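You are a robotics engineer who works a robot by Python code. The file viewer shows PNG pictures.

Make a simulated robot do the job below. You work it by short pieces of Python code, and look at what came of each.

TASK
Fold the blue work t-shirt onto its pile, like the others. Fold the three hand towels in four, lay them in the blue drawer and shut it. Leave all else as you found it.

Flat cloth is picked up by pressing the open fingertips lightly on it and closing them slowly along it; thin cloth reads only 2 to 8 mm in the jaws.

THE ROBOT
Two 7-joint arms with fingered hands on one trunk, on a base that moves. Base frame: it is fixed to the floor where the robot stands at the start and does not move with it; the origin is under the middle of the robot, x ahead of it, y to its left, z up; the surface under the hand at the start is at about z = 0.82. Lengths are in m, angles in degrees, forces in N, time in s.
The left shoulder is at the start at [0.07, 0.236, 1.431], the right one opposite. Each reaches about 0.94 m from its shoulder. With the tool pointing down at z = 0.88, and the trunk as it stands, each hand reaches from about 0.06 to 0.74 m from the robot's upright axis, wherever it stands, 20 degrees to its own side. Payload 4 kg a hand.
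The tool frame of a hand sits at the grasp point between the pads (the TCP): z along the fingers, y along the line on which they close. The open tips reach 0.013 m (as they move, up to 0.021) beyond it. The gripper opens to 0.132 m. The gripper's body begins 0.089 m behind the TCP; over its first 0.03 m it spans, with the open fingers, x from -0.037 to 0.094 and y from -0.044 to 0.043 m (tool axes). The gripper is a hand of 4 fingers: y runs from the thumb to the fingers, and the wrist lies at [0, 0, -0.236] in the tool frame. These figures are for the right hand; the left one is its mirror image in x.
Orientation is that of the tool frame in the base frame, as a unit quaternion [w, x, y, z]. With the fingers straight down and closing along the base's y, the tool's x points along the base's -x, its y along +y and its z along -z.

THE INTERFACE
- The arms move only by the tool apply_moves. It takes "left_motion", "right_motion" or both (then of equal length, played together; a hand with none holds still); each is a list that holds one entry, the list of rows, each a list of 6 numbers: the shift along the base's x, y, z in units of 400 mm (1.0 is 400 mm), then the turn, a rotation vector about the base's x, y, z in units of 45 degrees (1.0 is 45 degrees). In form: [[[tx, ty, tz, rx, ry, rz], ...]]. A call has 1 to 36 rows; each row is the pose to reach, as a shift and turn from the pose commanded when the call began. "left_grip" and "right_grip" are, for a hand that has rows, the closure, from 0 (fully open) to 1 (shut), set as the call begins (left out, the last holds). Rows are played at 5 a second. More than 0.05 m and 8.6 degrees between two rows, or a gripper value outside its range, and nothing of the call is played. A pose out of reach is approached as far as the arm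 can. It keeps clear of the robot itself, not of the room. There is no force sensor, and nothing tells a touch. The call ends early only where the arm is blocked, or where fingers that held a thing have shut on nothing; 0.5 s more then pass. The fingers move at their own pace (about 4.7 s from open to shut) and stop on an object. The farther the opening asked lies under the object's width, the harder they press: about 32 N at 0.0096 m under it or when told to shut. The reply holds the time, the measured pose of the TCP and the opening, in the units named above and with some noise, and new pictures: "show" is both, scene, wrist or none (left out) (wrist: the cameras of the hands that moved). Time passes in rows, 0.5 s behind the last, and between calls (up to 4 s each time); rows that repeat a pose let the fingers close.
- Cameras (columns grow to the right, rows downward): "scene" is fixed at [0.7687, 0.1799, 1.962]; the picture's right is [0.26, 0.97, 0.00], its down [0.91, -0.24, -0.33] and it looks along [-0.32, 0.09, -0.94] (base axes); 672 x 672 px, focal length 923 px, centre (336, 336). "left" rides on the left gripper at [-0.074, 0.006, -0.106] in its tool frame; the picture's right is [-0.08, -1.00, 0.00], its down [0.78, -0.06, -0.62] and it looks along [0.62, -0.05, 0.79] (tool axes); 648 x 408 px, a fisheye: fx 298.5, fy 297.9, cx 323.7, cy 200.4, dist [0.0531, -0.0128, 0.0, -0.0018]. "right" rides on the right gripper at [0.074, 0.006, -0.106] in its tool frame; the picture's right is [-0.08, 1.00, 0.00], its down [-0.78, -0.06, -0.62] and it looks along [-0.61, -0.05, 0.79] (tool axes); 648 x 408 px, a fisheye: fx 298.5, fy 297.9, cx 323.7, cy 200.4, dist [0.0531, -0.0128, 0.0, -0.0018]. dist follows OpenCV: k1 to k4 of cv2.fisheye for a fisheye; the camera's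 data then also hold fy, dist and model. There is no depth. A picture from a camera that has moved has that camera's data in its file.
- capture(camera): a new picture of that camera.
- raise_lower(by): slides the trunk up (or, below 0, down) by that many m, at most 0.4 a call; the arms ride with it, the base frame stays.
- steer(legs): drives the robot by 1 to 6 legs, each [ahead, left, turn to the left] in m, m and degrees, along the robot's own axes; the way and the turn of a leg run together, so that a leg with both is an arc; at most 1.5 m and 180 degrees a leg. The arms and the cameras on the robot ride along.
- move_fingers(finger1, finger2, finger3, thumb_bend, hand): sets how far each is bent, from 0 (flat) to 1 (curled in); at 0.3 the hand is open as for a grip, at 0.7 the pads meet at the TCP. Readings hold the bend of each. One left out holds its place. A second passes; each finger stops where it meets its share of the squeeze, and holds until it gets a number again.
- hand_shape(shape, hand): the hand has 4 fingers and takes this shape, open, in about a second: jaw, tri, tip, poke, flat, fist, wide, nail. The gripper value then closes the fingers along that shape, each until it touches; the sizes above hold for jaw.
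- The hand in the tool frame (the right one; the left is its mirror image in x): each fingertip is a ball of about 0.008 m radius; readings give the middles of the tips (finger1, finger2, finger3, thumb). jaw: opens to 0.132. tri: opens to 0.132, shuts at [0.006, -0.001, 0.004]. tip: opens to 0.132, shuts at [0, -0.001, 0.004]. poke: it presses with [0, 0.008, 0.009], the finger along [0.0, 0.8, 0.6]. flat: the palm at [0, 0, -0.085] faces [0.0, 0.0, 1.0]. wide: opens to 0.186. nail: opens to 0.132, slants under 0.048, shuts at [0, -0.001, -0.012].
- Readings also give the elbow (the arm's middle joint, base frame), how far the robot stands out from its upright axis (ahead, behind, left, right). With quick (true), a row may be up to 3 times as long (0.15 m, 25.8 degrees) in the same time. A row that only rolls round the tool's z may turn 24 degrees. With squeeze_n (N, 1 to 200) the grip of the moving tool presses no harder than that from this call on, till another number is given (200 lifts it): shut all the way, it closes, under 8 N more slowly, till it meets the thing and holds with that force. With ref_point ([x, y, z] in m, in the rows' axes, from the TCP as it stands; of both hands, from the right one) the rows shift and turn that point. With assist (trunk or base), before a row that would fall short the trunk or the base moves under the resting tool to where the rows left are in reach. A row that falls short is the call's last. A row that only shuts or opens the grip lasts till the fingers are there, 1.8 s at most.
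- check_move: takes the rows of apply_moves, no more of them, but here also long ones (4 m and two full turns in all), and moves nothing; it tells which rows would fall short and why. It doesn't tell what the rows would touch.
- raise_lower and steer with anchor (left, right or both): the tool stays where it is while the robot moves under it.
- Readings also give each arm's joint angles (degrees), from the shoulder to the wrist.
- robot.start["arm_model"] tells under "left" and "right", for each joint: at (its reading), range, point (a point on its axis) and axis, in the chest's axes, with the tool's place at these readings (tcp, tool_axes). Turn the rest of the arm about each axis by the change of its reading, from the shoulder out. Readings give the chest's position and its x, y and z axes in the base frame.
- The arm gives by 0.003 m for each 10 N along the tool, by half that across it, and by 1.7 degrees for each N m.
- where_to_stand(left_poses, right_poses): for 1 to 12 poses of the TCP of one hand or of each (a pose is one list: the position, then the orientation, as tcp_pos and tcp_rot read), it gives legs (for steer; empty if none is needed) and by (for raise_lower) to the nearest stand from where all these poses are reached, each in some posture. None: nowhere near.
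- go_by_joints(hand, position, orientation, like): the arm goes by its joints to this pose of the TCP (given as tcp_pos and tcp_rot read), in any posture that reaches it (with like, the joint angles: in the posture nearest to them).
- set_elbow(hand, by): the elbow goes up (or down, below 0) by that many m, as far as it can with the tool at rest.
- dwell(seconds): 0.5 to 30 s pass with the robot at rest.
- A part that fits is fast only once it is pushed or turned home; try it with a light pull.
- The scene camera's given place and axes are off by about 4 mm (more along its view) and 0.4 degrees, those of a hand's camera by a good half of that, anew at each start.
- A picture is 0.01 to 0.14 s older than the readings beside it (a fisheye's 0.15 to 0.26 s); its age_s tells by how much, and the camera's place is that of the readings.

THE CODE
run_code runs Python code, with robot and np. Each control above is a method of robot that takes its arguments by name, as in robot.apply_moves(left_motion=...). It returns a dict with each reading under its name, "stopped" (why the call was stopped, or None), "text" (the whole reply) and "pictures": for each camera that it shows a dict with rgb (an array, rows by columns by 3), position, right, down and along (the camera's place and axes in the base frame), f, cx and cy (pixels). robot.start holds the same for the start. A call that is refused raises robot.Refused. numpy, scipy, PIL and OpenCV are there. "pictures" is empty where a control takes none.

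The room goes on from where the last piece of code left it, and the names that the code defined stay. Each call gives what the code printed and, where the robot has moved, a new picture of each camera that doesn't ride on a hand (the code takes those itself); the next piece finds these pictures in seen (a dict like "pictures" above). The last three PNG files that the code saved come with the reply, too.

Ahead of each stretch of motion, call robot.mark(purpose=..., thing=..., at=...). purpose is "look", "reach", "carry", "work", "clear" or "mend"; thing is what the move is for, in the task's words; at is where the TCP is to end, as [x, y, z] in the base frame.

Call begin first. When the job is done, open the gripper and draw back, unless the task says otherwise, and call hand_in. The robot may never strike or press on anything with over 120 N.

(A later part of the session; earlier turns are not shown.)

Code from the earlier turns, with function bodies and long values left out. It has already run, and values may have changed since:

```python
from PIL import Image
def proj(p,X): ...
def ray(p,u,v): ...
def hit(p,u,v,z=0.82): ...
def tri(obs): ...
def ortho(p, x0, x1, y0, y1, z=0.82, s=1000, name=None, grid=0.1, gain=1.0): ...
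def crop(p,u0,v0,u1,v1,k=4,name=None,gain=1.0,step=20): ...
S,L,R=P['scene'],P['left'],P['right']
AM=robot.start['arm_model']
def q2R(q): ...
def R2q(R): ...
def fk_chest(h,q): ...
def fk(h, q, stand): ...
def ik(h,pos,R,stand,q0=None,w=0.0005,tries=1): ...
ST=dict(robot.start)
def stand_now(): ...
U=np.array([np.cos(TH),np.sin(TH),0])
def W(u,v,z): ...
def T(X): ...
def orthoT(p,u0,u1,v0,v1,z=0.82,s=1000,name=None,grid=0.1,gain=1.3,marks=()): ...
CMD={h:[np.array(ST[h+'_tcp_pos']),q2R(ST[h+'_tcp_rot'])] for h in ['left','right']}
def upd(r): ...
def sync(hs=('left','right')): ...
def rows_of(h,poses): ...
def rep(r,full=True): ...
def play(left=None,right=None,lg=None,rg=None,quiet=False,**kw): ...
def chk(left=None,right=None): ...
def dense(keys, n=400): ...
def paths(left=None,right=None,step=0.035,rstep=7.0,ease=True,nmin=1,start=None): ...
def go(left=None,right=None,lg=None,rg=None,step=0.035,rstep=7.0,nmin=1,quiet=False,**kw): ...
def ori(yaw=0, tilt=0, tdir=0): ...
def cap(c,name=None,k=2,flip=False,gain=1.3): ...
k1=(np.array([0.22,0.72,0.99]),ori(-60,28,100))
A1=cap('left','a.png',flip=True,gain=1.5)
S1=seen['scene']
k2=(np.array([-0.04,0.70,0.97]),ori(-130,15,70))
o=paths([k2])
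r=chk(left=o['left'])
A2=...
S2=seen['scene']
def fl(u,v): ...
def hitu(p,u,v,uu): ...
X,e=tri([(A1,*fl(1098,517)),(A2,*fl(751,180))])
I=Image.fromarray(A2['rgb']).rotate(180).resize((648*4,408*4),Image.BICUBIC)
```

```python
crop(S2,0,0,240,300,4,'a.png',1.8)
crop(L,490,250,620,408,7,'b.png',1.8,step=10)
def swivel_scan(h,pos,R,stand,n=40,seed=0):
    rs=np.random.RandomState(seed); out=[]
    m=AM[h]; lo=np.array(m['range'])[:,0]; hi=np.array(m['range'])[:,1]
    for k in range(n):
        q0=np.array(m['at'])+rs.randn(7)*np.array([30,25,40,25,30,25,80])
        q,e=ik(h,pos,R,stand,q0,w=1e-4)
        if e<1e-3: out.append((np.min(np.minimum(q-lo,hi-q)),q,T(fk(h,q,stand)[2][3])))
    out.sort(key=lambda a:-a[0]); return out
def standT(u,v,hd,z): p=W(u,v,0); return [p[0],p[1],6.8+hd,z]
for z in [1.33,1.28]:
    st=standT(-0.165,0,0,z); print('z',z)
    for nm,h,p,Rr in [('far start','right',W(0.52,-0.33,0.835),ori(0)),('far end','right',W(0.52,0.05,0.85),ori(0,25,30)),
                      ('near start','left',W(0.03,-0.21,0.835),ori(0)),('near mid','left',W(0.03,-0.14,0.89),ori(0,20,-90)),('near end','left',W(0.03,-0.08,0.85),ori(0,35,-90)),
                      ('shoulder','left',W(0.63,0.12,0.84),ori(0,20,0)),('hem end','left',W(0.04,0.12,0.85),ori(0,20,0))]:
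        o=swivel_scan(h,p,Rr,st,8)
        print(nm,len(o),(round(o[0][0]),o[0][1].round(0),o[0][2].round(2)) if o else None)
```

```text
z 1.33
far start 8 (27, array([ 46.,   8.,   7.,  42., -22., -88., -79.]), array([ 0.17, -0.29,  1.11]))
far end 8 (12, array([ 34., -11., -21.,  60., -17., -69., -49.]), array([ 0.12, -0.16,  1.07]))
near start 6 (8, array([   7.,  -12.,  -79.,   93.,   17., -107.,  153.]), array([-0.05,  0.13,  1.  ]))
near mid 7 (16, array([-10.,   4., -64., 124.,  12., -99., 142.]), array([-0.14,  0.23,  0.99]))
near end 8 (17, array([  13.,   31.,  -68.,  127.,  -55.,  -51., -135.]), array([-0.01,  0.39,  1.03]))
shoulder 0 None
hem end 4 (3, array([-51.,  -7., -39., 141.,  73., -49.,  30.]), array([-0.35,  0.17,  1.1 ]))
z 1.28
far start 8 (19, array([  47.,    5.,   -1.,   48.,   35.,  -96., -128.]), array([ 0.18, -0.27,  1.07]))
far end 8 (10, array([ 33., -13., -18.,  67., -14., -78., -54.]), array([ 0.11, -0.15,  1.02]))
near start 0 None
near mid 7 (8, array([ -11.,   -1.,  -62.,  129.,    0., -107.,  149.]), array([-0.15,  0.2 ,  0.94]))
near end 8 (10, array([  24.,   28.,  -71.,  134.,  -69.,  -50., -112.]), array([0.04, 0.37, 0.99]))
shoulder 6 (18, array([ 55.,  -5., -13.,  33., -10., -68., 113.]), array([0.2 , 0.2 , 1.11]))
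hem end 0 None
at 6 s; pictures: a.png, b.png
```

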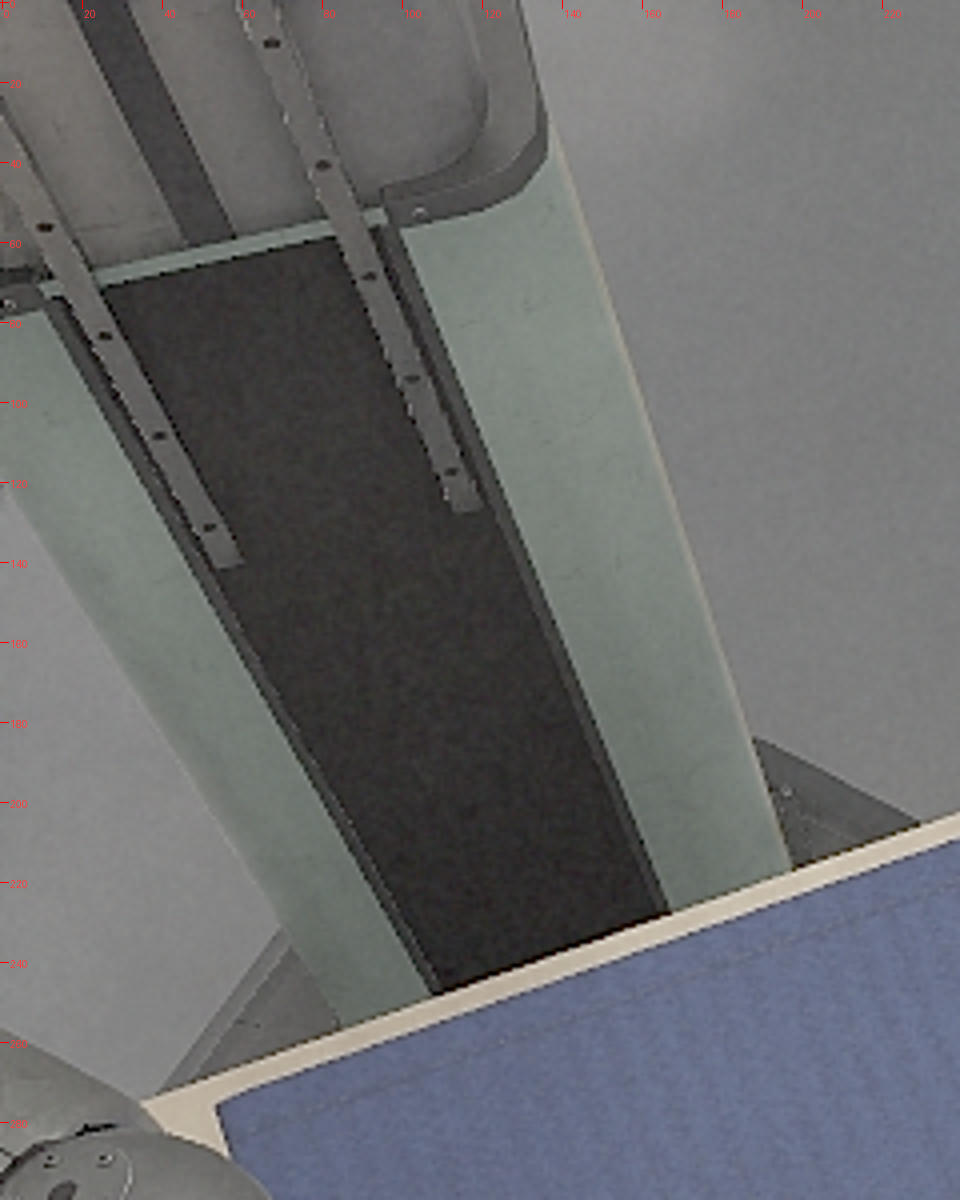

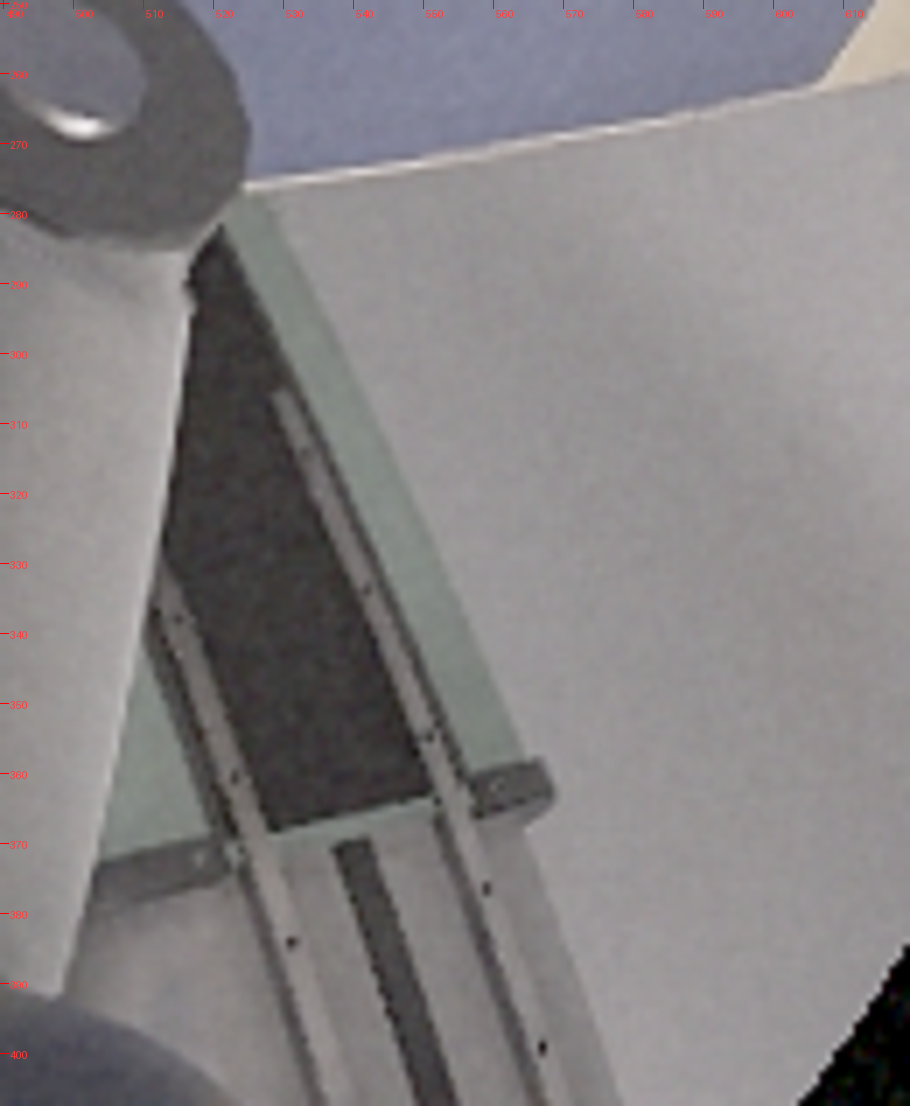

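```python
print('rail',tri([(S2,55.5,141),(L,529.5,305)]))
def drive(u,v,hd,**kw):
    x,y,h=ST['robot x, y, heading']; d=W(u,v,0)[:2]-[x,y]; dh=6.8+hd-h
    a=np.radians(h+dh/2); k=1 if abs(dh)<1e-3 else np.radians(dh/2)/np.sin(np.radians(dh/2))
    leg=[float(k*(d[0]*np.cos(a)+d[1]*np.sin(a))),float(k*(-d[0]*np.sin(a)+d[1]*np.cos(a))),float(dh)]
    r=robot.steer(legs=[leg],**kw); upd(r); sync(); rep(r)
    x,y,h=ST['robot x, y, heading']; print(' leg',np.round(leg,3),'stand uv',T([x,y,0]).round(3),round(h-6.8,1))
    if r['stopped']: print(r['text'][:500])
    return r
def trunk(z,**kw):
    r=robot.raise_lower(by=float(z-ST['chest position'][2]),**kw); upd(r); sync(); rep(r); return r
robot.mark(purpose='reach',thing='blue work t-shirt',at=[float(x) for x in W(0.52,-0.345,0.83)])
drive(-0.165,0.0,0)
trunk(1.36)
```

```text
rail (array([-0.04215331, -0.03369182,  0.76256687]), [array([ 0.4, -1.4]), array([ 0.5, -0.7])])
t=8.1 stopped=None
 L uvz=[-0.2035  0.7047  0.9712] err_mm=[0. 0. 0.] 0.0deg w=0.132 q=[15.0, 20.5, 130.9, 100.8, -57.5, -104.3, -111.5] elb=[-0.03  0.38  1.12]
 R uvz=[0.3183 0.0033 0.9803] err_mm=[0. 0. 0.] 0.0deg w=0.132 q=[19.7, -2.7, -39.8, 94.6, 26.7, -113.8, -76.5] elb=[ 0.04 -0.2   1.11]
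 base=[0.0096, 0.1648, 6.5] chest z=1.4305 out=[0.53, 0.29, 0.76, 0.3]
 leg [0.016 0.163 6.5  ] stand uv [-0.164  0.003  0.   ] -0.3
t=9.5 stopped=None
 L uvz=[-0.2031  0.7039  0.9012] err_mm=[0. 0. 0.] 0.0deg w=0.132 q=[15.0, 20.4, 130.8, 100.8, -57.3, -104.2, -111.6] elb=[-0.03  0.38  1.05]
 R uvz=[0.3184 0.0027 0.9103] err_mm=[0. 0. 0.] 0.0deg w=0.132 q=[19.8, -2.7, -39.9, 94.6, 26.8, -113.8, -76.5] elb=[ 0.04 -0.2   1.04]
 base=[0.0097, 0.1646, 6.5] chest z=1.36 out=[0.53, 0.29, 0.76, 0.3]
at 9 s; pictures: scene
```

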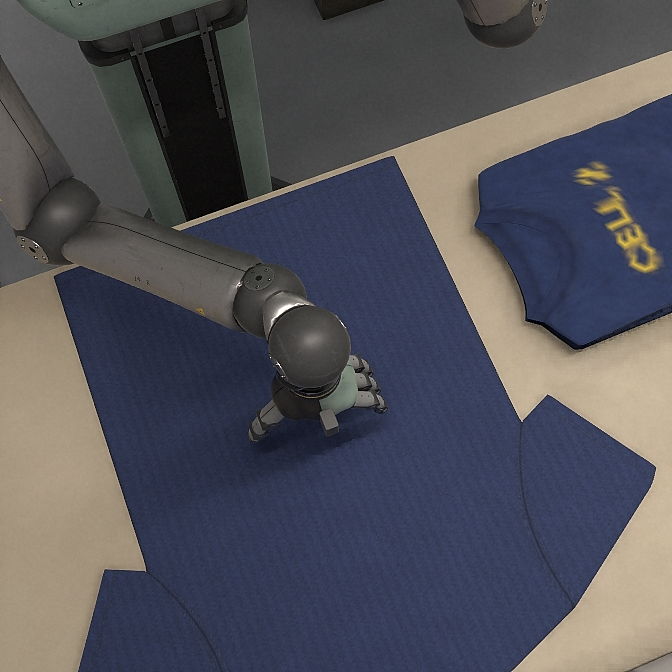

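```python
Lk=[(W(0.02,0.58,0.92),ori(-150,15,60)),(W(0.16,0.22,0.91),ori(-170,10,0)),(W(0.11,-0.08,0.89),ori(-180,5,-60)),(W(0.035,-0.215,0.865),ori(-180))]
Rk=[(W(0.40,-0.15,0.91),ori(0)),(W(0.48,-0.28,0.90),ori(0)),(W(0.515,-0.335,0.88),ori(0)),(W(0.52,-0.345,0.865),ori(0))]
o=paths(Lk,Rk,step=0.042); print(len(o['left']))
r=chk(o['left'],o['right'])
```

```text
28
left hand would fall short: row 26, 27, 28 (row 26: the arm would meet the robot's body; short by 0.042 m and 1.0 degrees; the last pose is in reach with the trunk moved by -0.55 m; with assist the robot looks for a place from which the rows are in reach)
left fingertips at the last pose, as now bent (base frame): [[0.219, -0.104, 0.86], [0.242, -0.101, 0.86], [0.264, -0.099, 0.86], [0.224, 0.048, 0.861]]
right fingertips at the last pose, as now bent (base frame): [[0.698, -0.03, 0.86], [0.72, -0.027, 0.86], [0.743, -0.025, 0.86], [0.738, -0.175, 0.861]]
at 9 s; pictures: scene
```

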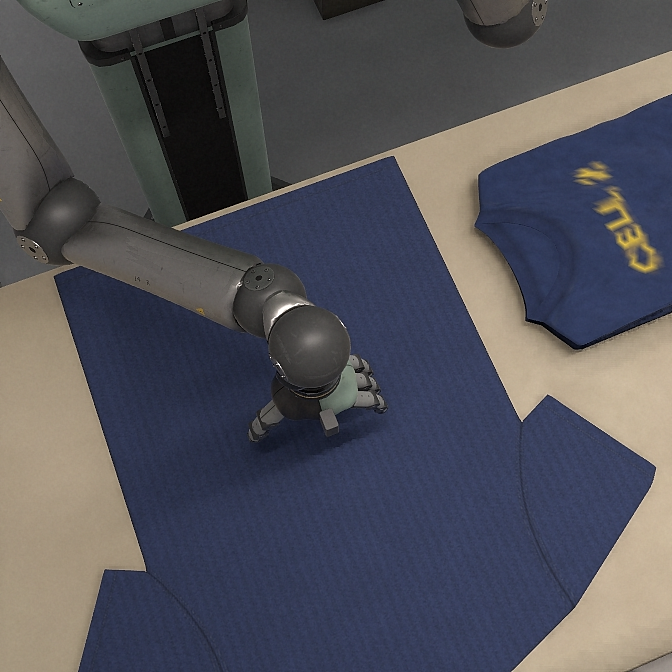

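```python
def chkq(left=None,right=None):
    a={}
    if left is not None: a['left_motion']=rows_of('left',left)
    if right is not None: a['right_motion']=rows_of('right',right)
    r=robot.check_move(**a); return ' | '.join(l for l in r['text'].split('\n') if 'fingertips' not in l)
Rk=[(W(0.40,-0.15,0.91),ori(0)),(W(0.48,-0.28,0.90),ori(0)),(W(0.515,-0.335,0.87),ori(0)),(W(0.52,-0.345,0.835),ori(0))]
for u,v,yaw,t,td in [(0.035,-0.215,-180,0,0),(0.06,-0.215,-180,0,0),(0.09,-0.215,-180,0,0),(0.035,-0.215,-180,10,-90),(0.035,-0.215,-180,20,-90),(0.035,-0.235,-90,20,-90),(0.035,-0.235,-270,20,-90),(0.035,-0.215,-180,10,180)]:
    Lk=[(W(0.02,0.58,0.92),ori(-150,15,60)),(W(0.18,0.22,0.91),ori((yaw-150)/2,10,0)),(W(0.14,-0.08,0.88),ori(yaw,t,td)),(W(u,v,0.835),ori(yaw,t,td))]
    o=paths(Lk,Rk,step=0.045,rstep=8)
    try: print((u,v,yaw,t,td),len(o['left']),chkq(o['left'],o['right']))
    except Exception as e: print(e)
```

```text
(0.035, -0.215, -180, 0, 0) 27 left hand would fall short: row 23, 24, 25, 26, 27 (row 23: the arm would meet the robot's body; short by 0.008 m and 0.0 degrees; the last pose is in reach with the trunk moved by -0.55 m; with assist the robot looks for a place from which the rows are in reach)
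(0.06, -0.215, -180, 0, 0) 27 left hand would fall short: row 24, 25, 26, 27 (row 24: the arm would meet the robot's body; short by 0.033 m and 0.0 degrees; the last pose is in reach with the trunk moved by -0.5 m; with assist the robot looks for a place from which the rows are in reach)
(0.09, -0.215, -180, 0, 0) 26 left hand would fall short: row 23, 24, 25, 26 (row 23: the arm would meet the robot's body; short by 0.021 m and 0.0 degrees; the last pose is in reach with the trunk moved by -0.5 m; with assist the robot looks for a place from which the rows are in reach)
(0.035, -0.215, -180, 10, -90) 27 left hand would fall short: row 25, 26, 27 (row 25: the arm would meet the robot's body; short by 0.019 m and 0.0 degrees; the last pose is in reach with the trunk moved by -0.5 m; with assist the robot looks for a place from which the rows are in reach)
(0.035, -0.215, -180, 20, -90) 27 left hand would fall short: row 22 (row 22: the arm would meet the robot's body; short by 0.01 m and 1.0 degrees; the last pose is in reach with the trunk moved by -0.5 m; with assist the robot looks for a place from which the rows are in reach)
(0.035, -0.235, -90, 20, -90) 27 left hand would fall short: row 24, 25, 26, 27 (row 24: the arm would meet the robot's body; short by 0.011 m and 0.0 degrees; the last pose is in reach with the trunk moved by -0.6 m; with assist the robot looks for a place from which the rows are in reach)
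(0.035, -0.235, -270, 20, -90) 28 left hand would fall short: row 22, 25, 26, 27, 28 (row 22: the arm would meet the robot's body; short by 0.009 m and 2.0 degrees; the last pose is in reach with the trunk moved by -0.6 m; with assist the robot looks for a place from which the rows are in reach)
(0.035, -0.215, -180, 10, 180) 27 left hand would fall short: row 20, 21, 22, 23, 24, 25, 26, 27 (row 20: joint 6 at its end (1 is at the shoulder); short by 0.005 m and 0.0 degrees; the last pose is in reach with the trunk moved by -0.5 m; with assist the robot looks for a place from which the rows are in reach)
at 9 s; pictures: scene
```

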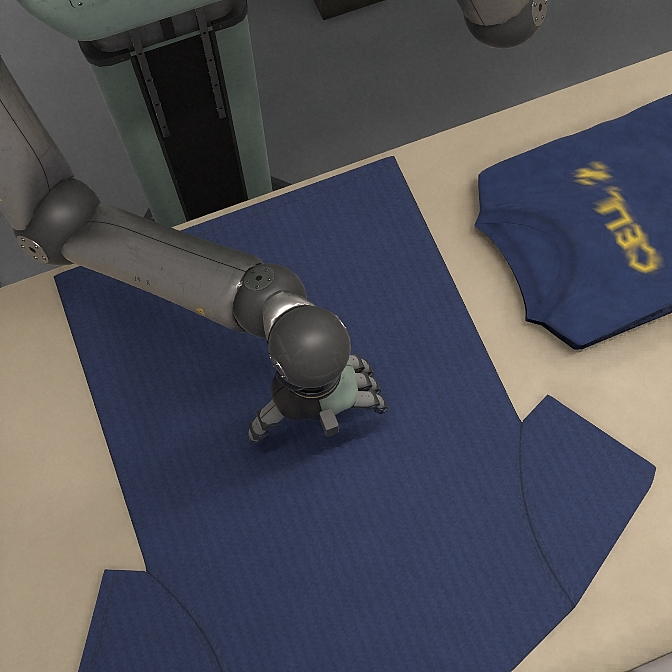

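```python
drive(-0.165,-0.105,0)
Rk=[(W(0.38,-0.20,0.91),ori(0)),(W(0.47,-0.30,0.90),ori(0)),(W(0.515,-0.34,0.885),ori(0)),(W(0.52,-0.345,0.865),ori(0))]
Lk=[(W(0.02,0.48,0.92),ori(-150,15,60)),(W(0.15,0.15,0.91),ori(-170,10,0)),(W(0.09,-0.11,0.885),ori(-180,5,-60)),(W(0.035,-0.215,0.865),ori(-180))]
o=paths(Lk,Rk,step=0.043); print(len(o['left']))
print(chkq(o['left'],o['right']))
o2=paths(Lk+[(W(0.035,-0.215,0.83),ori(-180))],Rk+[(W(0.52,-0.345,0.83),ori(0))],step=0.045); print(chkq(o2['left'],o2['right']))
```

```text
t=11.2 stopped=None
 L uvz=[-0.2089  0.5968  0.9011] err_mm=[0. 0. 0.] 0.0deg w=0.132 q=[14.8, 20.5, 130.7, 100.6, -57.2, -104.1, -111.5] elb=[-0.04  0.28  1.05]
 R uvz=[ 0.3175 -0.1012  0.9097] err_mm=[0. 0. 0.] 0.0deg w=0.132 q=[19.8, -2.7, -40.0, 94.4, 26.8, -113.7, -76.5] elb=[ 0.04 -0.3   1.04]
 base=[0.0205, 0.0575, 6.7] chest z=1.36 out=[0.53, 0.29, 0.76, 0.3]
 leg [-0.001 -0.108  0.3  ] stand uv [-0.166 -0.105  0.   ] -0.1
25
every row is in reach
every row is in reach
at 11 s; pictures: scene
```

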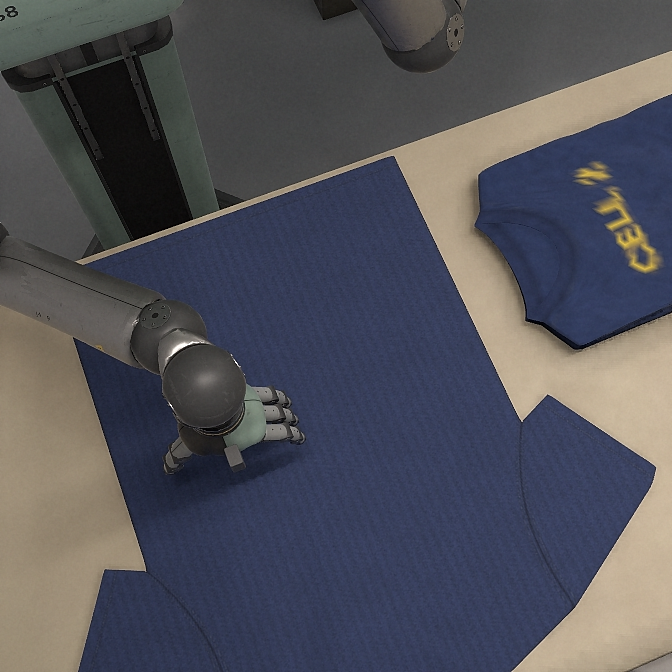

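```python
robot.mark(purpose='reach',thing='blue work t-shirt, right sleeve and hem corner',at=[float(x) for x in W(0.52,-0.345,0.83)])
go(Lk,Rk,lg=0.68,rg=0.68,step=0.043)
print(ST['left_fingertips'],ST['right_fingertips'],ST['left_bend'])
def tips(h):
    return T(np.array(ST[h+'_tcp_pos'])+q2R(ST[h+'_tcp_rot']).apply(np.array(ST[h+'_fingertips'])))
def both(names=('a.png','b.png'),k=2,flip=True,gain=1.5):
    return cap('left',names[0],k,flip,gain),cap('right',names[1],k,flip,gain)
B1,B2=both()
print(tips('left').round(4),tips('right').round(4))
```

```text
t=19.1 stopped=None
 L uvz=[ 0.0353 -0.2155  0.8652] err_mm=[ 0.3 -0.5  0.2] 0.3deg w=0.0419 q=[-6.2, -1.7, -61.3, 110.4, -19.4, -110.0, -10.5] elb=[-0.12  0.09  1.01]
 R uvz=[ 0.5187 -0.3457  0.8664] err_mm=[-1.3 -0.7  1.4] 0.3deg w=0.0429 q=[42.0, -0.4, -1.4, 50.1, 13.2, -92.0, -101.8] elb=[ 0.16 -0.34  1.12]
 base=[0.0205, 0.0577, 6.7] chest z=1.36 out=[0.73, 0.29, 0.3, 0.32]
[[-0.0236, 0.0297, 0.0049], [-0.0006, 0.029, 0.0049], [0.0231, 0.0294, 0.0049], [0.0002, -0.0314, 0.0049]] [[0.0235, 0.0284, 0.0042], [-0.0011, 0.0287, 0.0048], [-0.0234, 0.0287, 0.0053], [0.0002, -0.0302, 0.0027]] [0.57, 0.57, 0.57, 0.57]
[[ 0.0118 -0.2452  0.8601]
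 [ 0.0348 -0.2445  0.8602]
 [ 0.0585 -0.2448  0.8602]
 [ 0.0355 -0.1841  0.8604]] [[ 0.4952 -0.3173  0.8621]
 [ 0.5198 -0.317   0.8615]
 [ 0.5421 -0.317   0.8609]
 [ 0.5185 -0.3759  0.8638]]
at 19 s; pictures: scene, a.png, b.png
```

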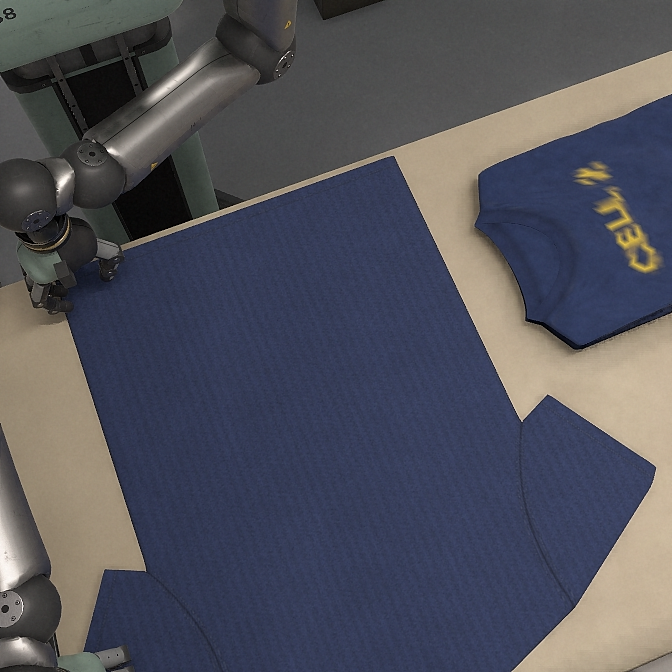

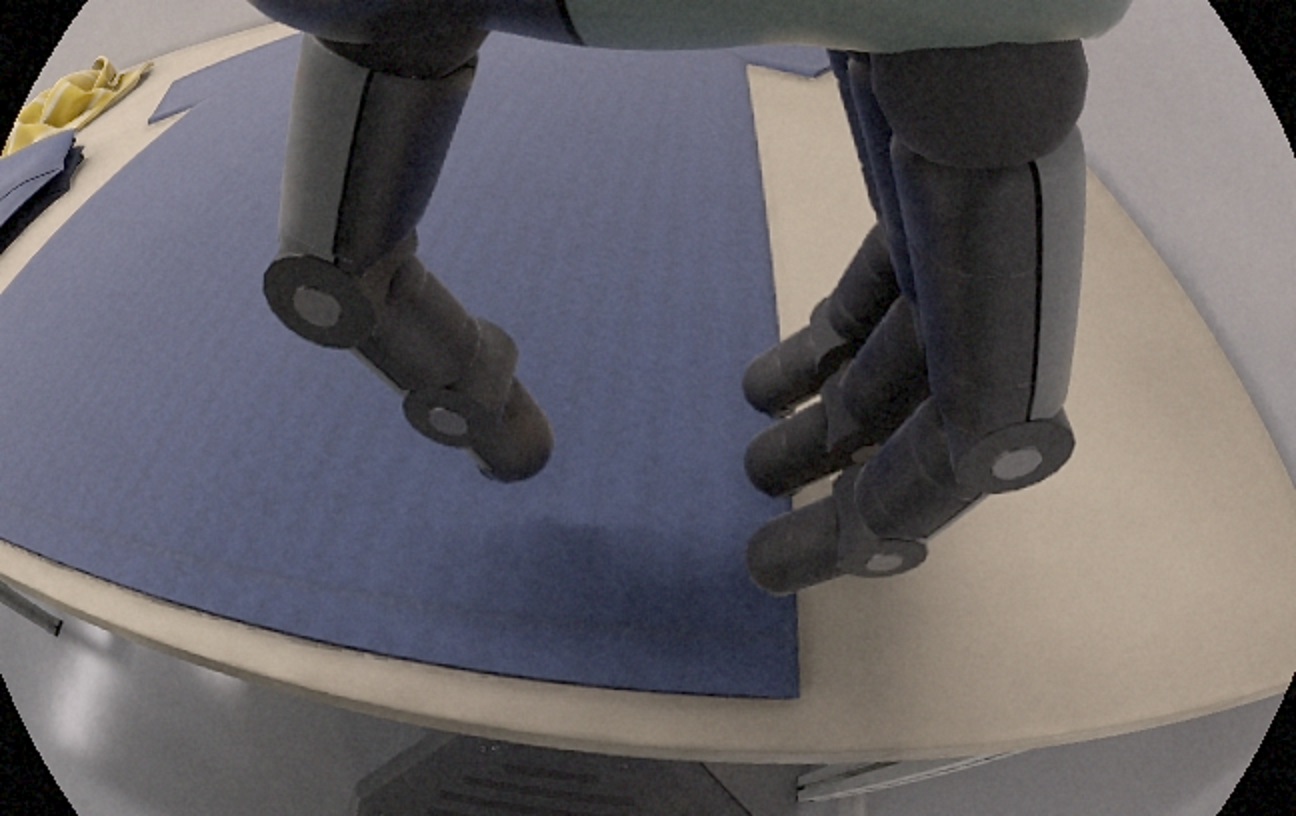

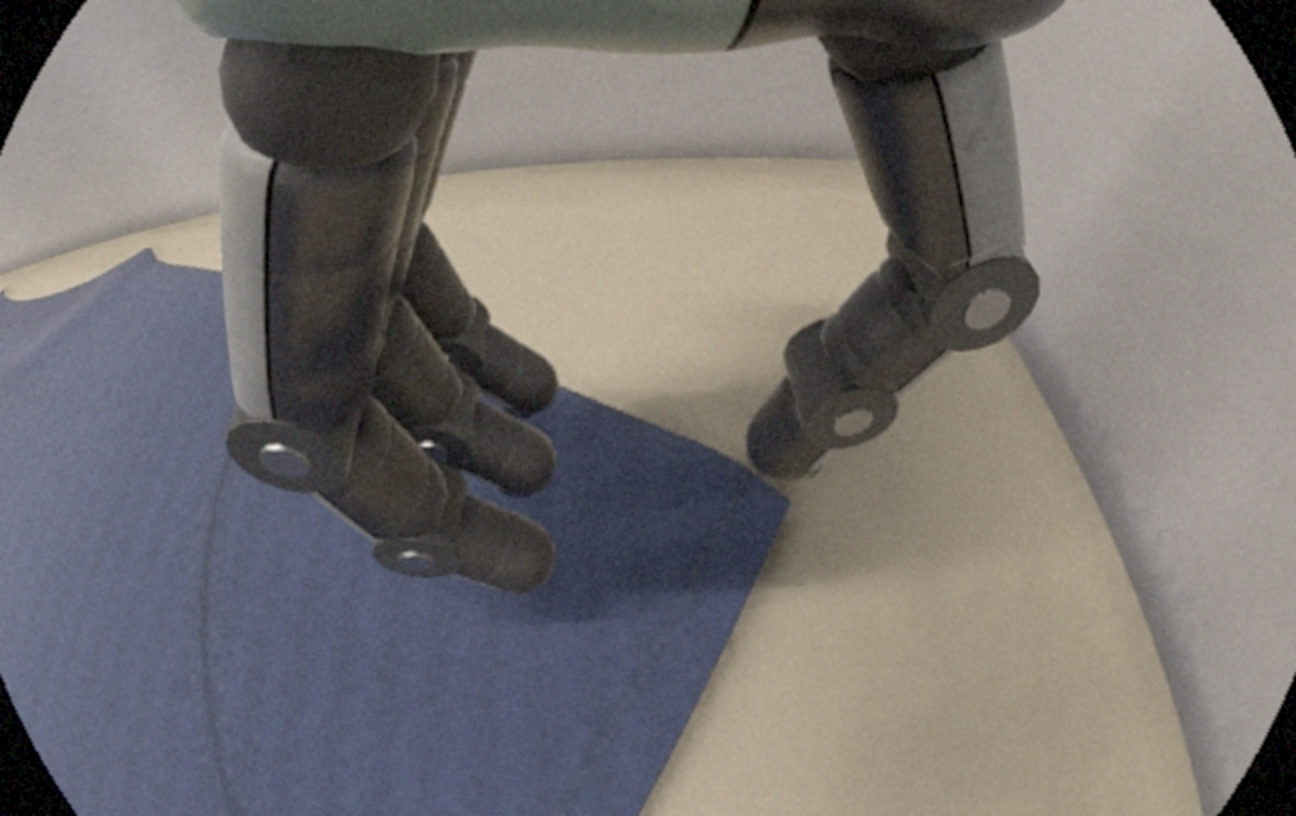

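```python
X,e=tri([(R,239.5,272.5),(B2,*fl(790,500))]); print('sleeve tip',T(X),e)
X,e=tri([(L,608,262),(B1,*fl(799,697))]); print('hem R',T(X),e)
for z in [0.815,0.82,0.825]:
    print(z,T(hit(B2,*fl(790,500),z)),T(hit(B1,*fl(799,697),z)))
orthoT(B1,-0.05,0.2,-0.35,-0.05,s=3000,name='a.png',grid=0.05,marks=tips('left'),gain=1.6)
orthoT(B2,0.4,0.75,-0.5,-0.1,s=2500,name='b.png',grid=0.05,marks=tips('right'),gain=1.6)
```

```text
sleeve tip [ 0.52804724 -0.38835293  0.82230114] [array([-0.7, -0.2]), array([1.7, 0.6])]
hem R [-0.00939393 -0.25308481  0.8298792 ] [array([ 0.6, -0.2]), array([ 1.9, -2.2])]
0.815 [ 0.5314889  -0.39165598  0.815     ] [-0.00523684 -0.25751883  0.815     ]
0.82 [ 0.5287666  -0.39002303  0.82      ] [-0.00627739 -0.25634981  0.82      ]
0.825 [ 0.5260443  -0.38839009  0.825     ] [-0.00731794 -0.2551808   0.825     ]
at 19 s; pictures: a.png, b.png
```

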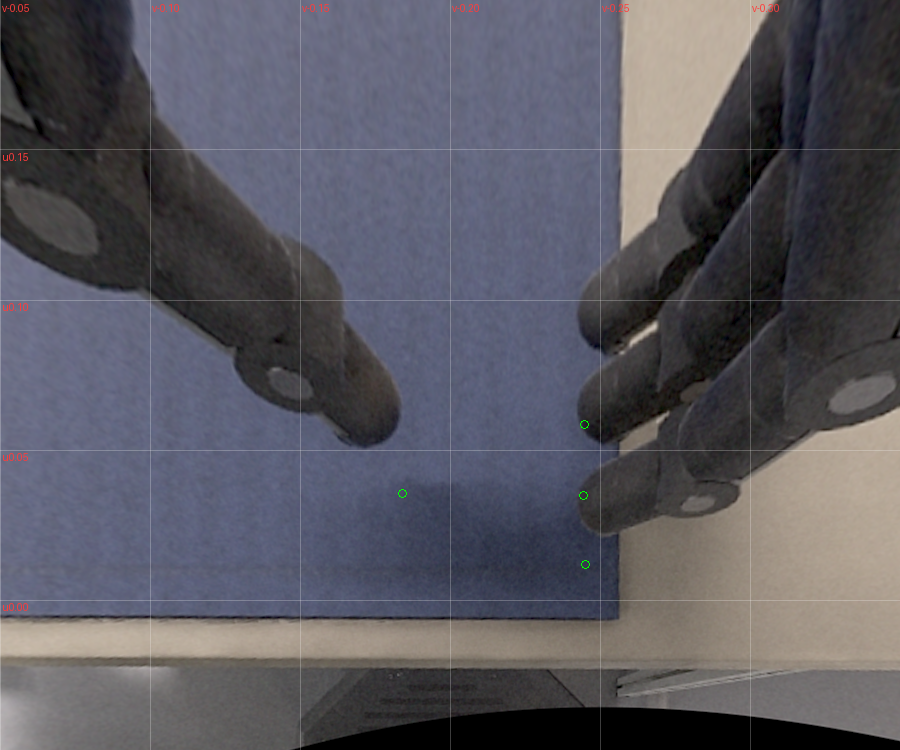

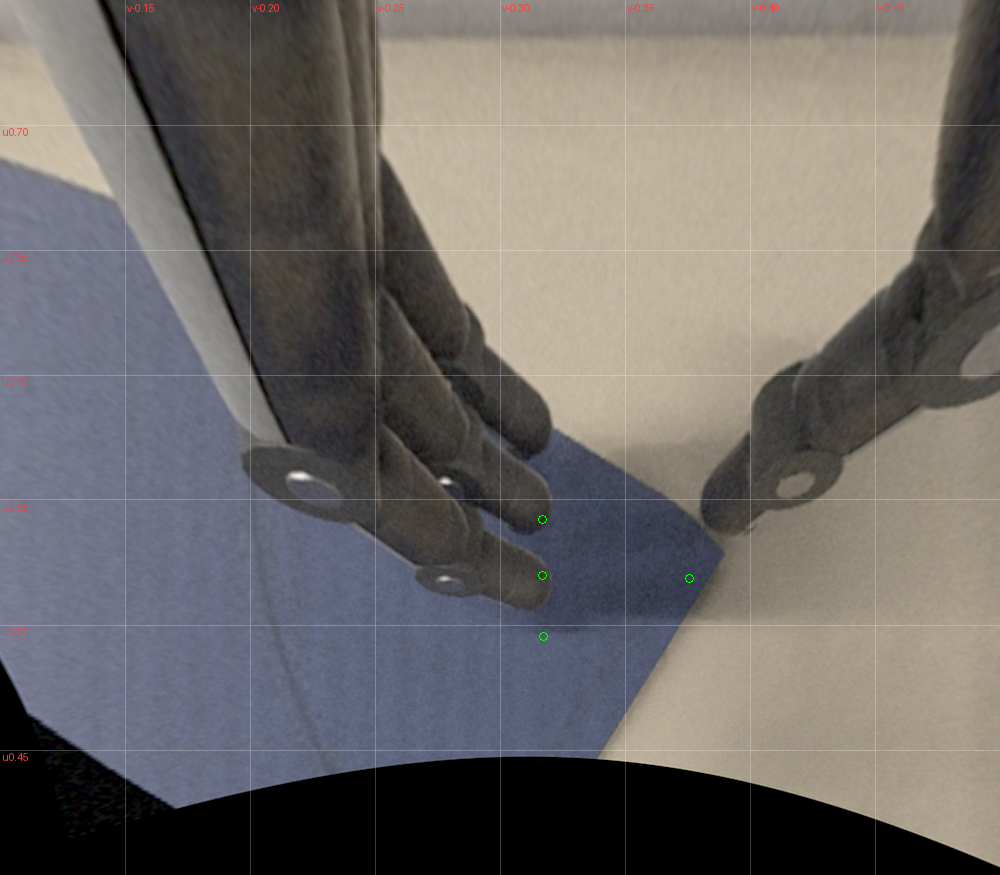

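```python
def dz(h): return (ST[h+'_tcp_pos'][2]-CMD[h][0][2])*1000
Lg=(0.028,-0.221); Rg=(0.527,-0.347)
go([(W(*Lg,0.845),ori(-180)),(W(*Lg,0.835),ori(-180))],[(W(*Rg,0.845),ori(0)),(W(*Rg,0.835),ori(0))],step=0.012)
print(tips('left').round(4),tips('right').round(4),ST['left_bend'],ST['right_bend'])
```

```text
t=20.4 stopped=None
 L uvz=[ 0.0283 -0.2208  0.8363] err_mm=[0.3 0.2 1.3] 0.3deg w=0.0419 q=[-5.0, -0.6, -63.3, 106.2, -19.4, -105.2, -8.0] elb=[-0.11  0.1   1.01]
 R uvz=[ 0.5268 -0.3474  0.8392] err_mm=[-0.2 -0.4  4.2] 0.1deg w=0.0432 q=[45.1, -0.7, 0.7, 40.1, 11.1, -85.0, -101.0] elb=[ 0.17 -0.33  1.14]
 base=[0.0205, 0.0577, 6.7] chest z=1.3604 out=[0.74, 0.29, 0.3, 0.32]
[[ 0.0047 -0.2505  0.8313]
 [ 0.0277 -0.2498  0.8313]
 [ 0.0514 -0.2502  0.8314]
 [ 0.0285 -0.1894  0.8315]] [[ 0.5033 -0.319   0.8349]
 [ 0.5279 -0.3187  0.8344]
 [ 0.5502 -0.3187  0.8339]
 [ 0.5266 -0.3776  0.8365]] [0.58, 0.58, 0.58, 0.57] [0.57, 0.57, 0.58, 0.57]
at 20 s; pictures: scene
```

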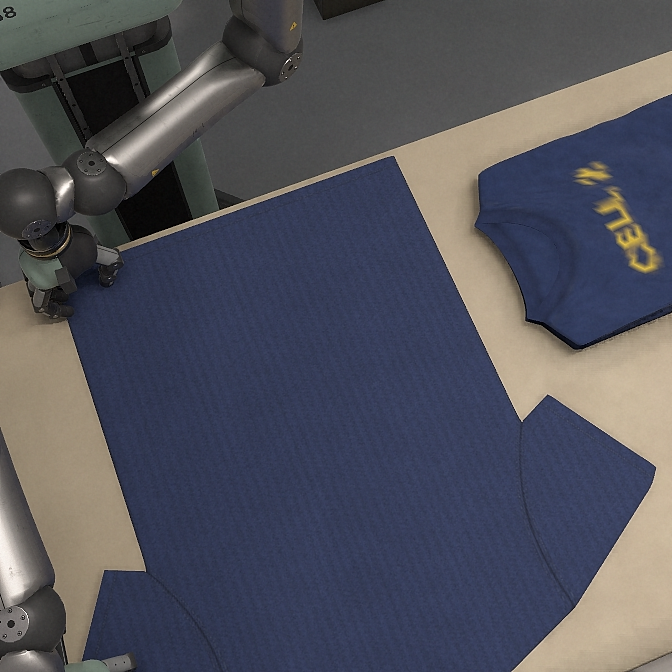

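```python
def read():
    r=robot.capture(camera='scene'); upd(r); return r
r=read(); print(r.keys()); rep(r)
B1,B2=both()
```

```text
dict_keys(['stopped', 'text', 'taken', 'pictures'])
t=None stopped=None
 L uvz=[ 0.0283 -0.2208  0.8363] err_mm=[0.3 0.2 1.3] 0.3deg w=0.0419 q=[-5.0, -0.6, -63.3, 106.2, -19.4, -105.2, -8.0] elb=[-0.11  0.1   1.01]
 R uvz=[ 0.5268 -0.3474  0.8392] err_mm=[-0.2 -0.4  4.2] 0.1deg w=0.0432 q=[45.1, -0.7, 0.7, 40.1, 11.1, -85.0, -101.0] elb=[ 0.17 -0.33  1.14]
 base=[0.0205, 0.0577, 6.7] chest z=1.3604 out=[0.74, 0.29, 0.3, 0.32]
at 20 s; pictures: a.png, b.png
```

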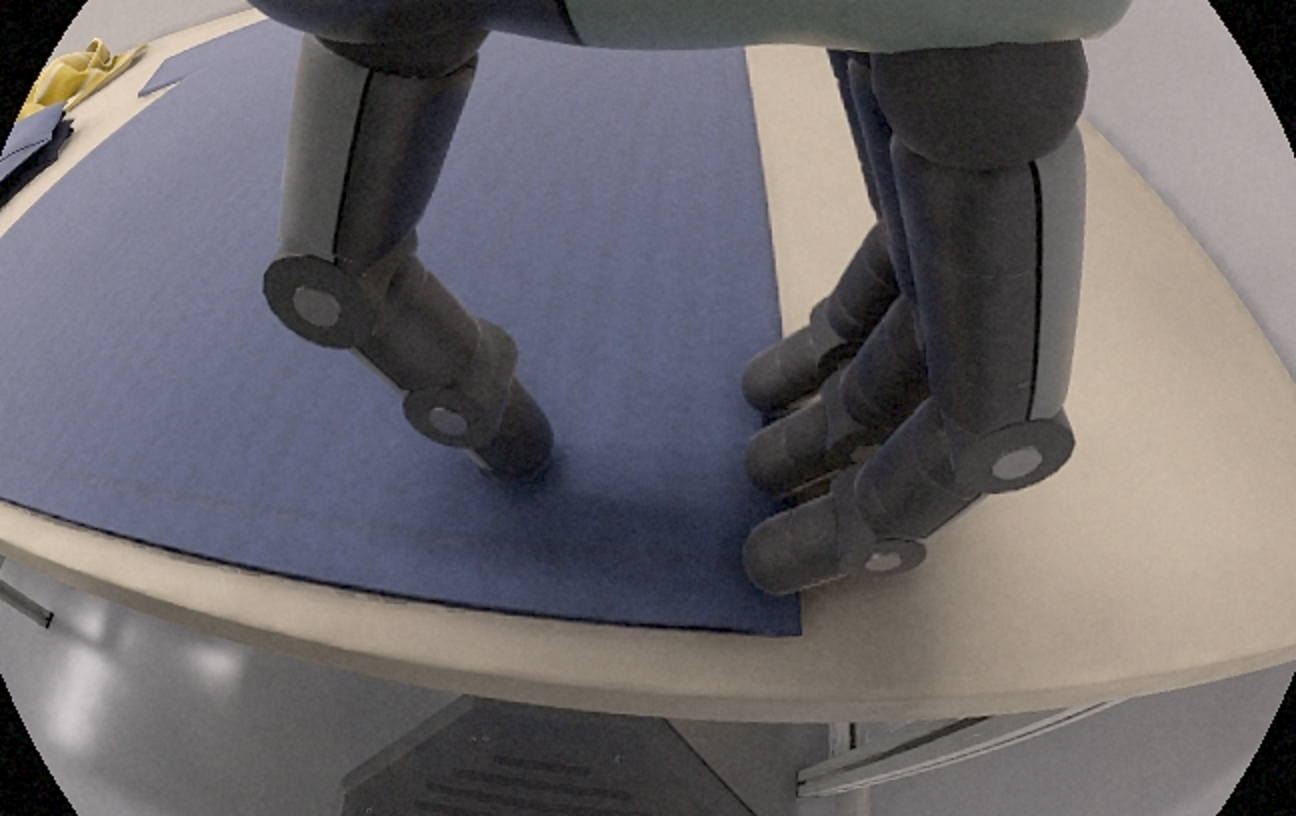

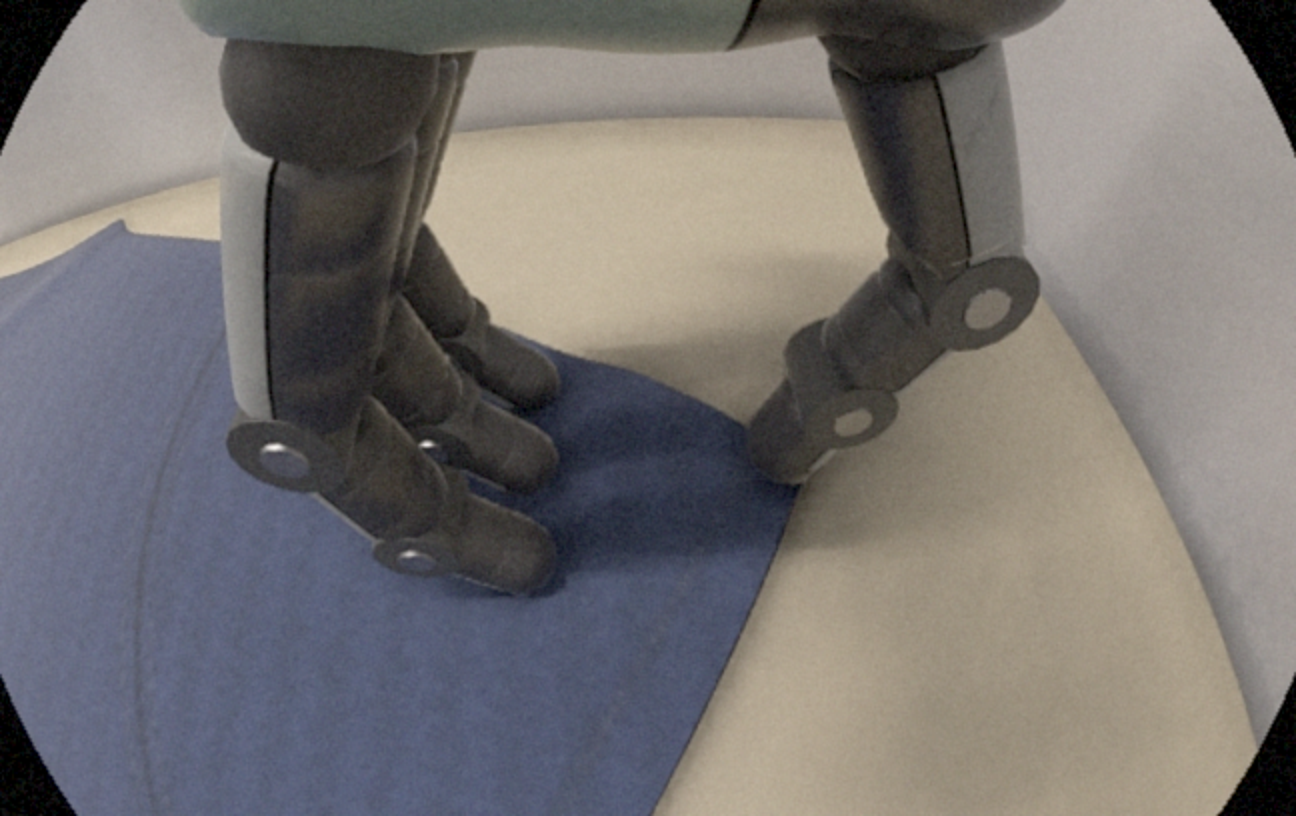

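```python
robot.mark(purpose='work',thing='blue work t-shirt: pinch the right side',at=[float(x) for x in W(0.527,-0.328,0.835)])
n=9
Lr=[(W(Lg[0],Lg[1]+0.019*min(1,(i+1)/7),0.8335),ori(-180)) for i in range(n)]
Rr=[(W(Rg[0],Rg[1]+0.019*min(1,(i+1)/7),0.8355),ori(0,1.2,90)) for i in range(n)]
play(Lr,Rr,lg=1,rg=1)
print(ST['left_bend'],ST['right_bend'])
B1,B2=both()
```

```text
t=22.7 stopped=None
 L uvz=[ 0.0287 -0.203   0.8366] err_mm=[ 0.7 -1.   3.1] 0.3deg w=0.0013 q=[-6.5, 1.7, -61.7, 109.1, -19.7, -105.2, -9.4] elb=[-0.12  0.12  1.01]
 R uvz=[ 0.5279 -0.3282  0.8401] err_mm=[ 0.9 -0.2  4.6] 0.2deg w=0.0 q=[45.4, -2.1, 1.2, 39.9, 10.9, -85.0, -100.3] elb=[ 0.17 -0.33  1.14]
 base=[0.0205, 0.0577, 6.8] chest z=1.3602 out=[0.74, 0.29, 0.31, 0.3]
[0.71, 0.7, 0.71, 0.68] [0.71, 0.7, 0.71, 0.69]
at 24 s; pictures: scene, a.png, b.png
```

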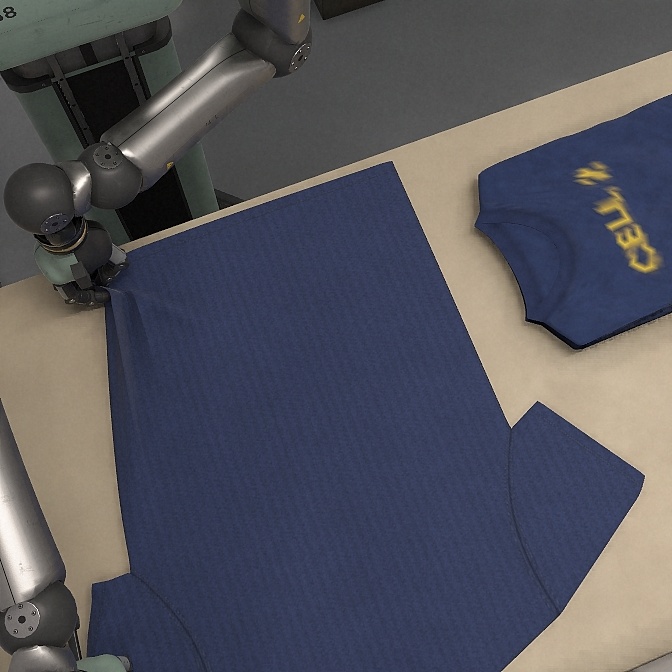

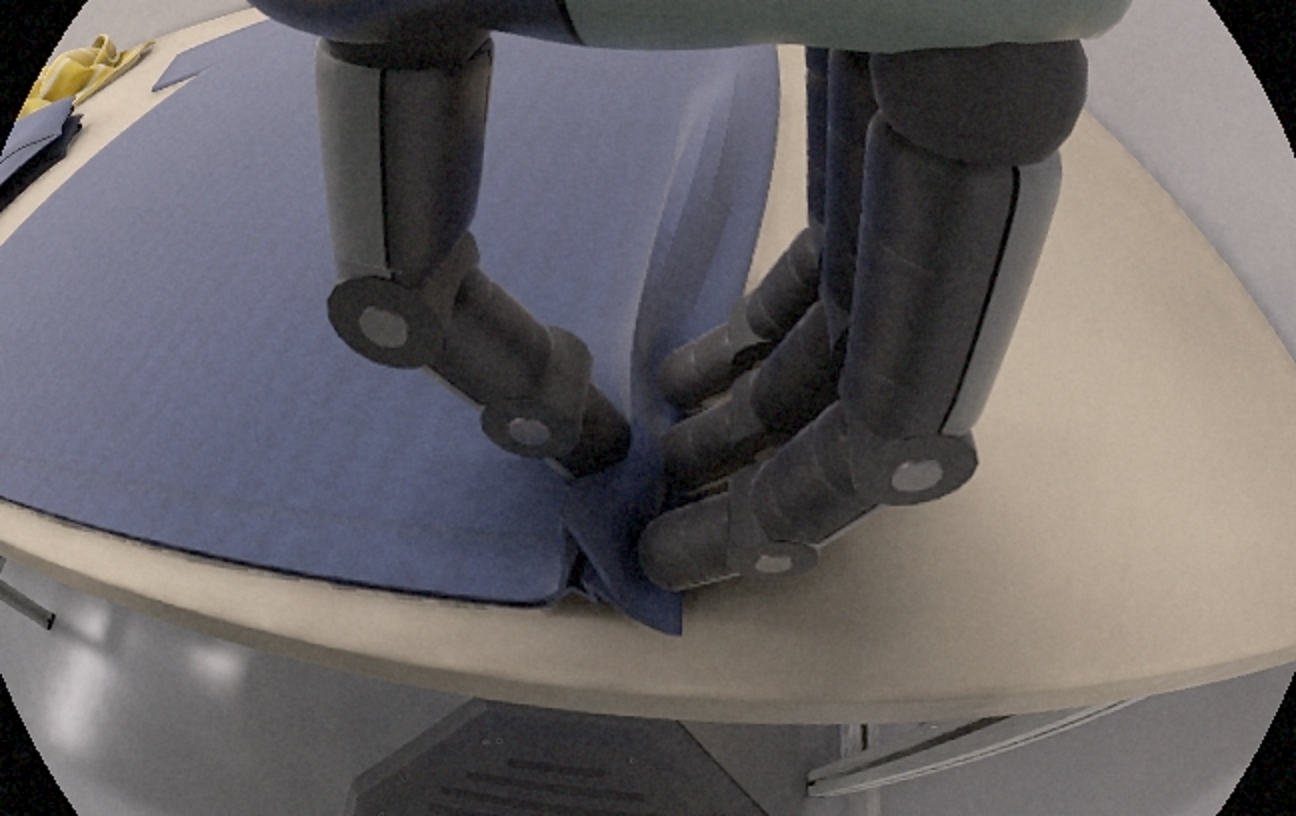

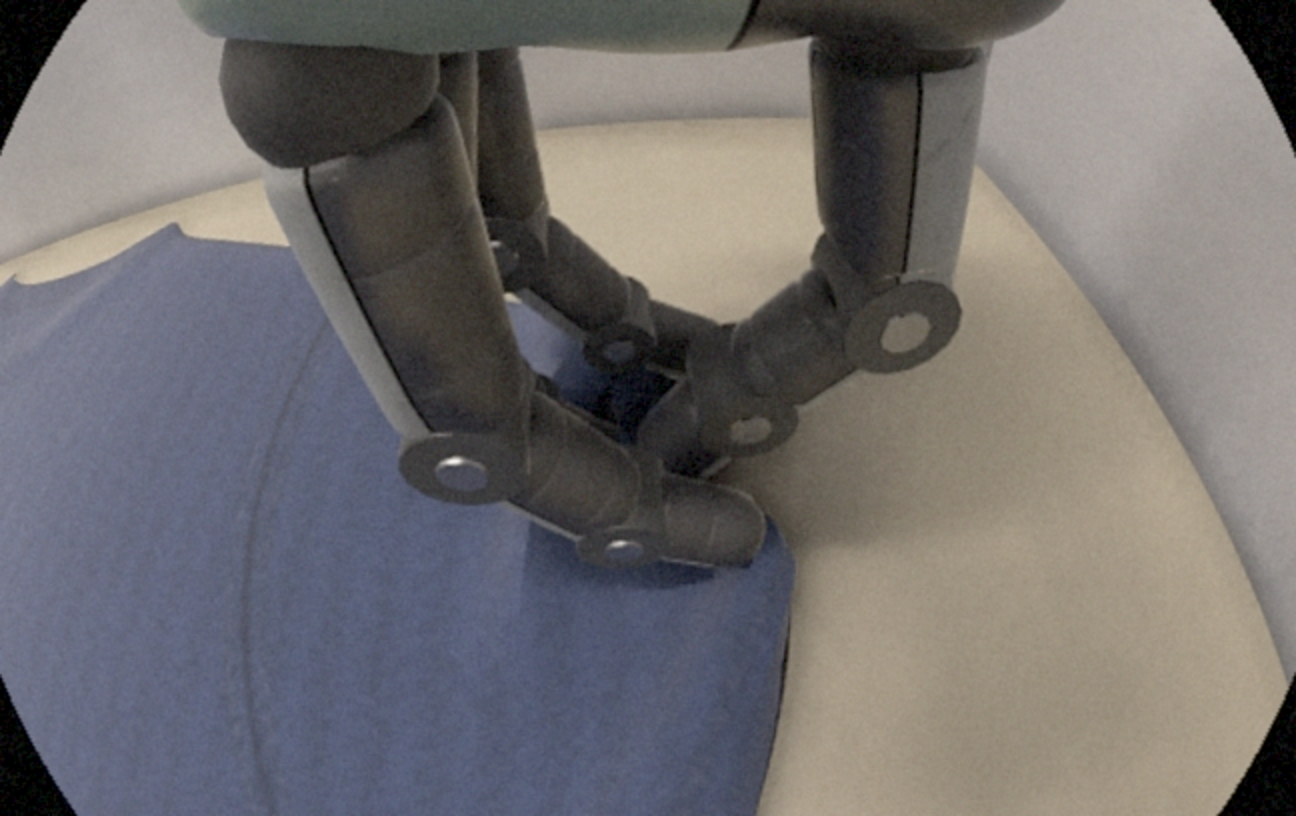

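```python
B1=cap('left');B2=cap('right')
def cropf(p,u0,v0,u1,v1,k=4,name=None,gain=1.8):
    # crop in the 180-degree-turned picture (1x pixel units)
    q=dict(p); q['rgb']=p['rgb'][::-1,::-1]; return crop(q,u0,v0,u1,v1,k,name,gain)
cropf(B1,200,120,480,340,4,'a.png',2.0); cropf(B2,200,120,480,340,4,'b.png',2.2)
orthoT(seen['scene'],-0.1,0.8,-0.5,0.7,name='c.png')
print(ST['left_fingertips'],ST['right_fingertips'])
```

```text
[[-0.0229, 0.0045, 0.0052], [0.0003, 0.0081, 0.0065], [0.0238, 0.0061, 0.0059], [-0.0004, -0.0126, 0.0047]] [[0.0227, 0.0036, 0.0054], [0.0001, 0.0066, 0.0062], [-0.0223, 0.0042, 0.0059], [0.0003, -0.0128, 0.004]]
at 24 s; pictures: a.png, b.png, c.png
```

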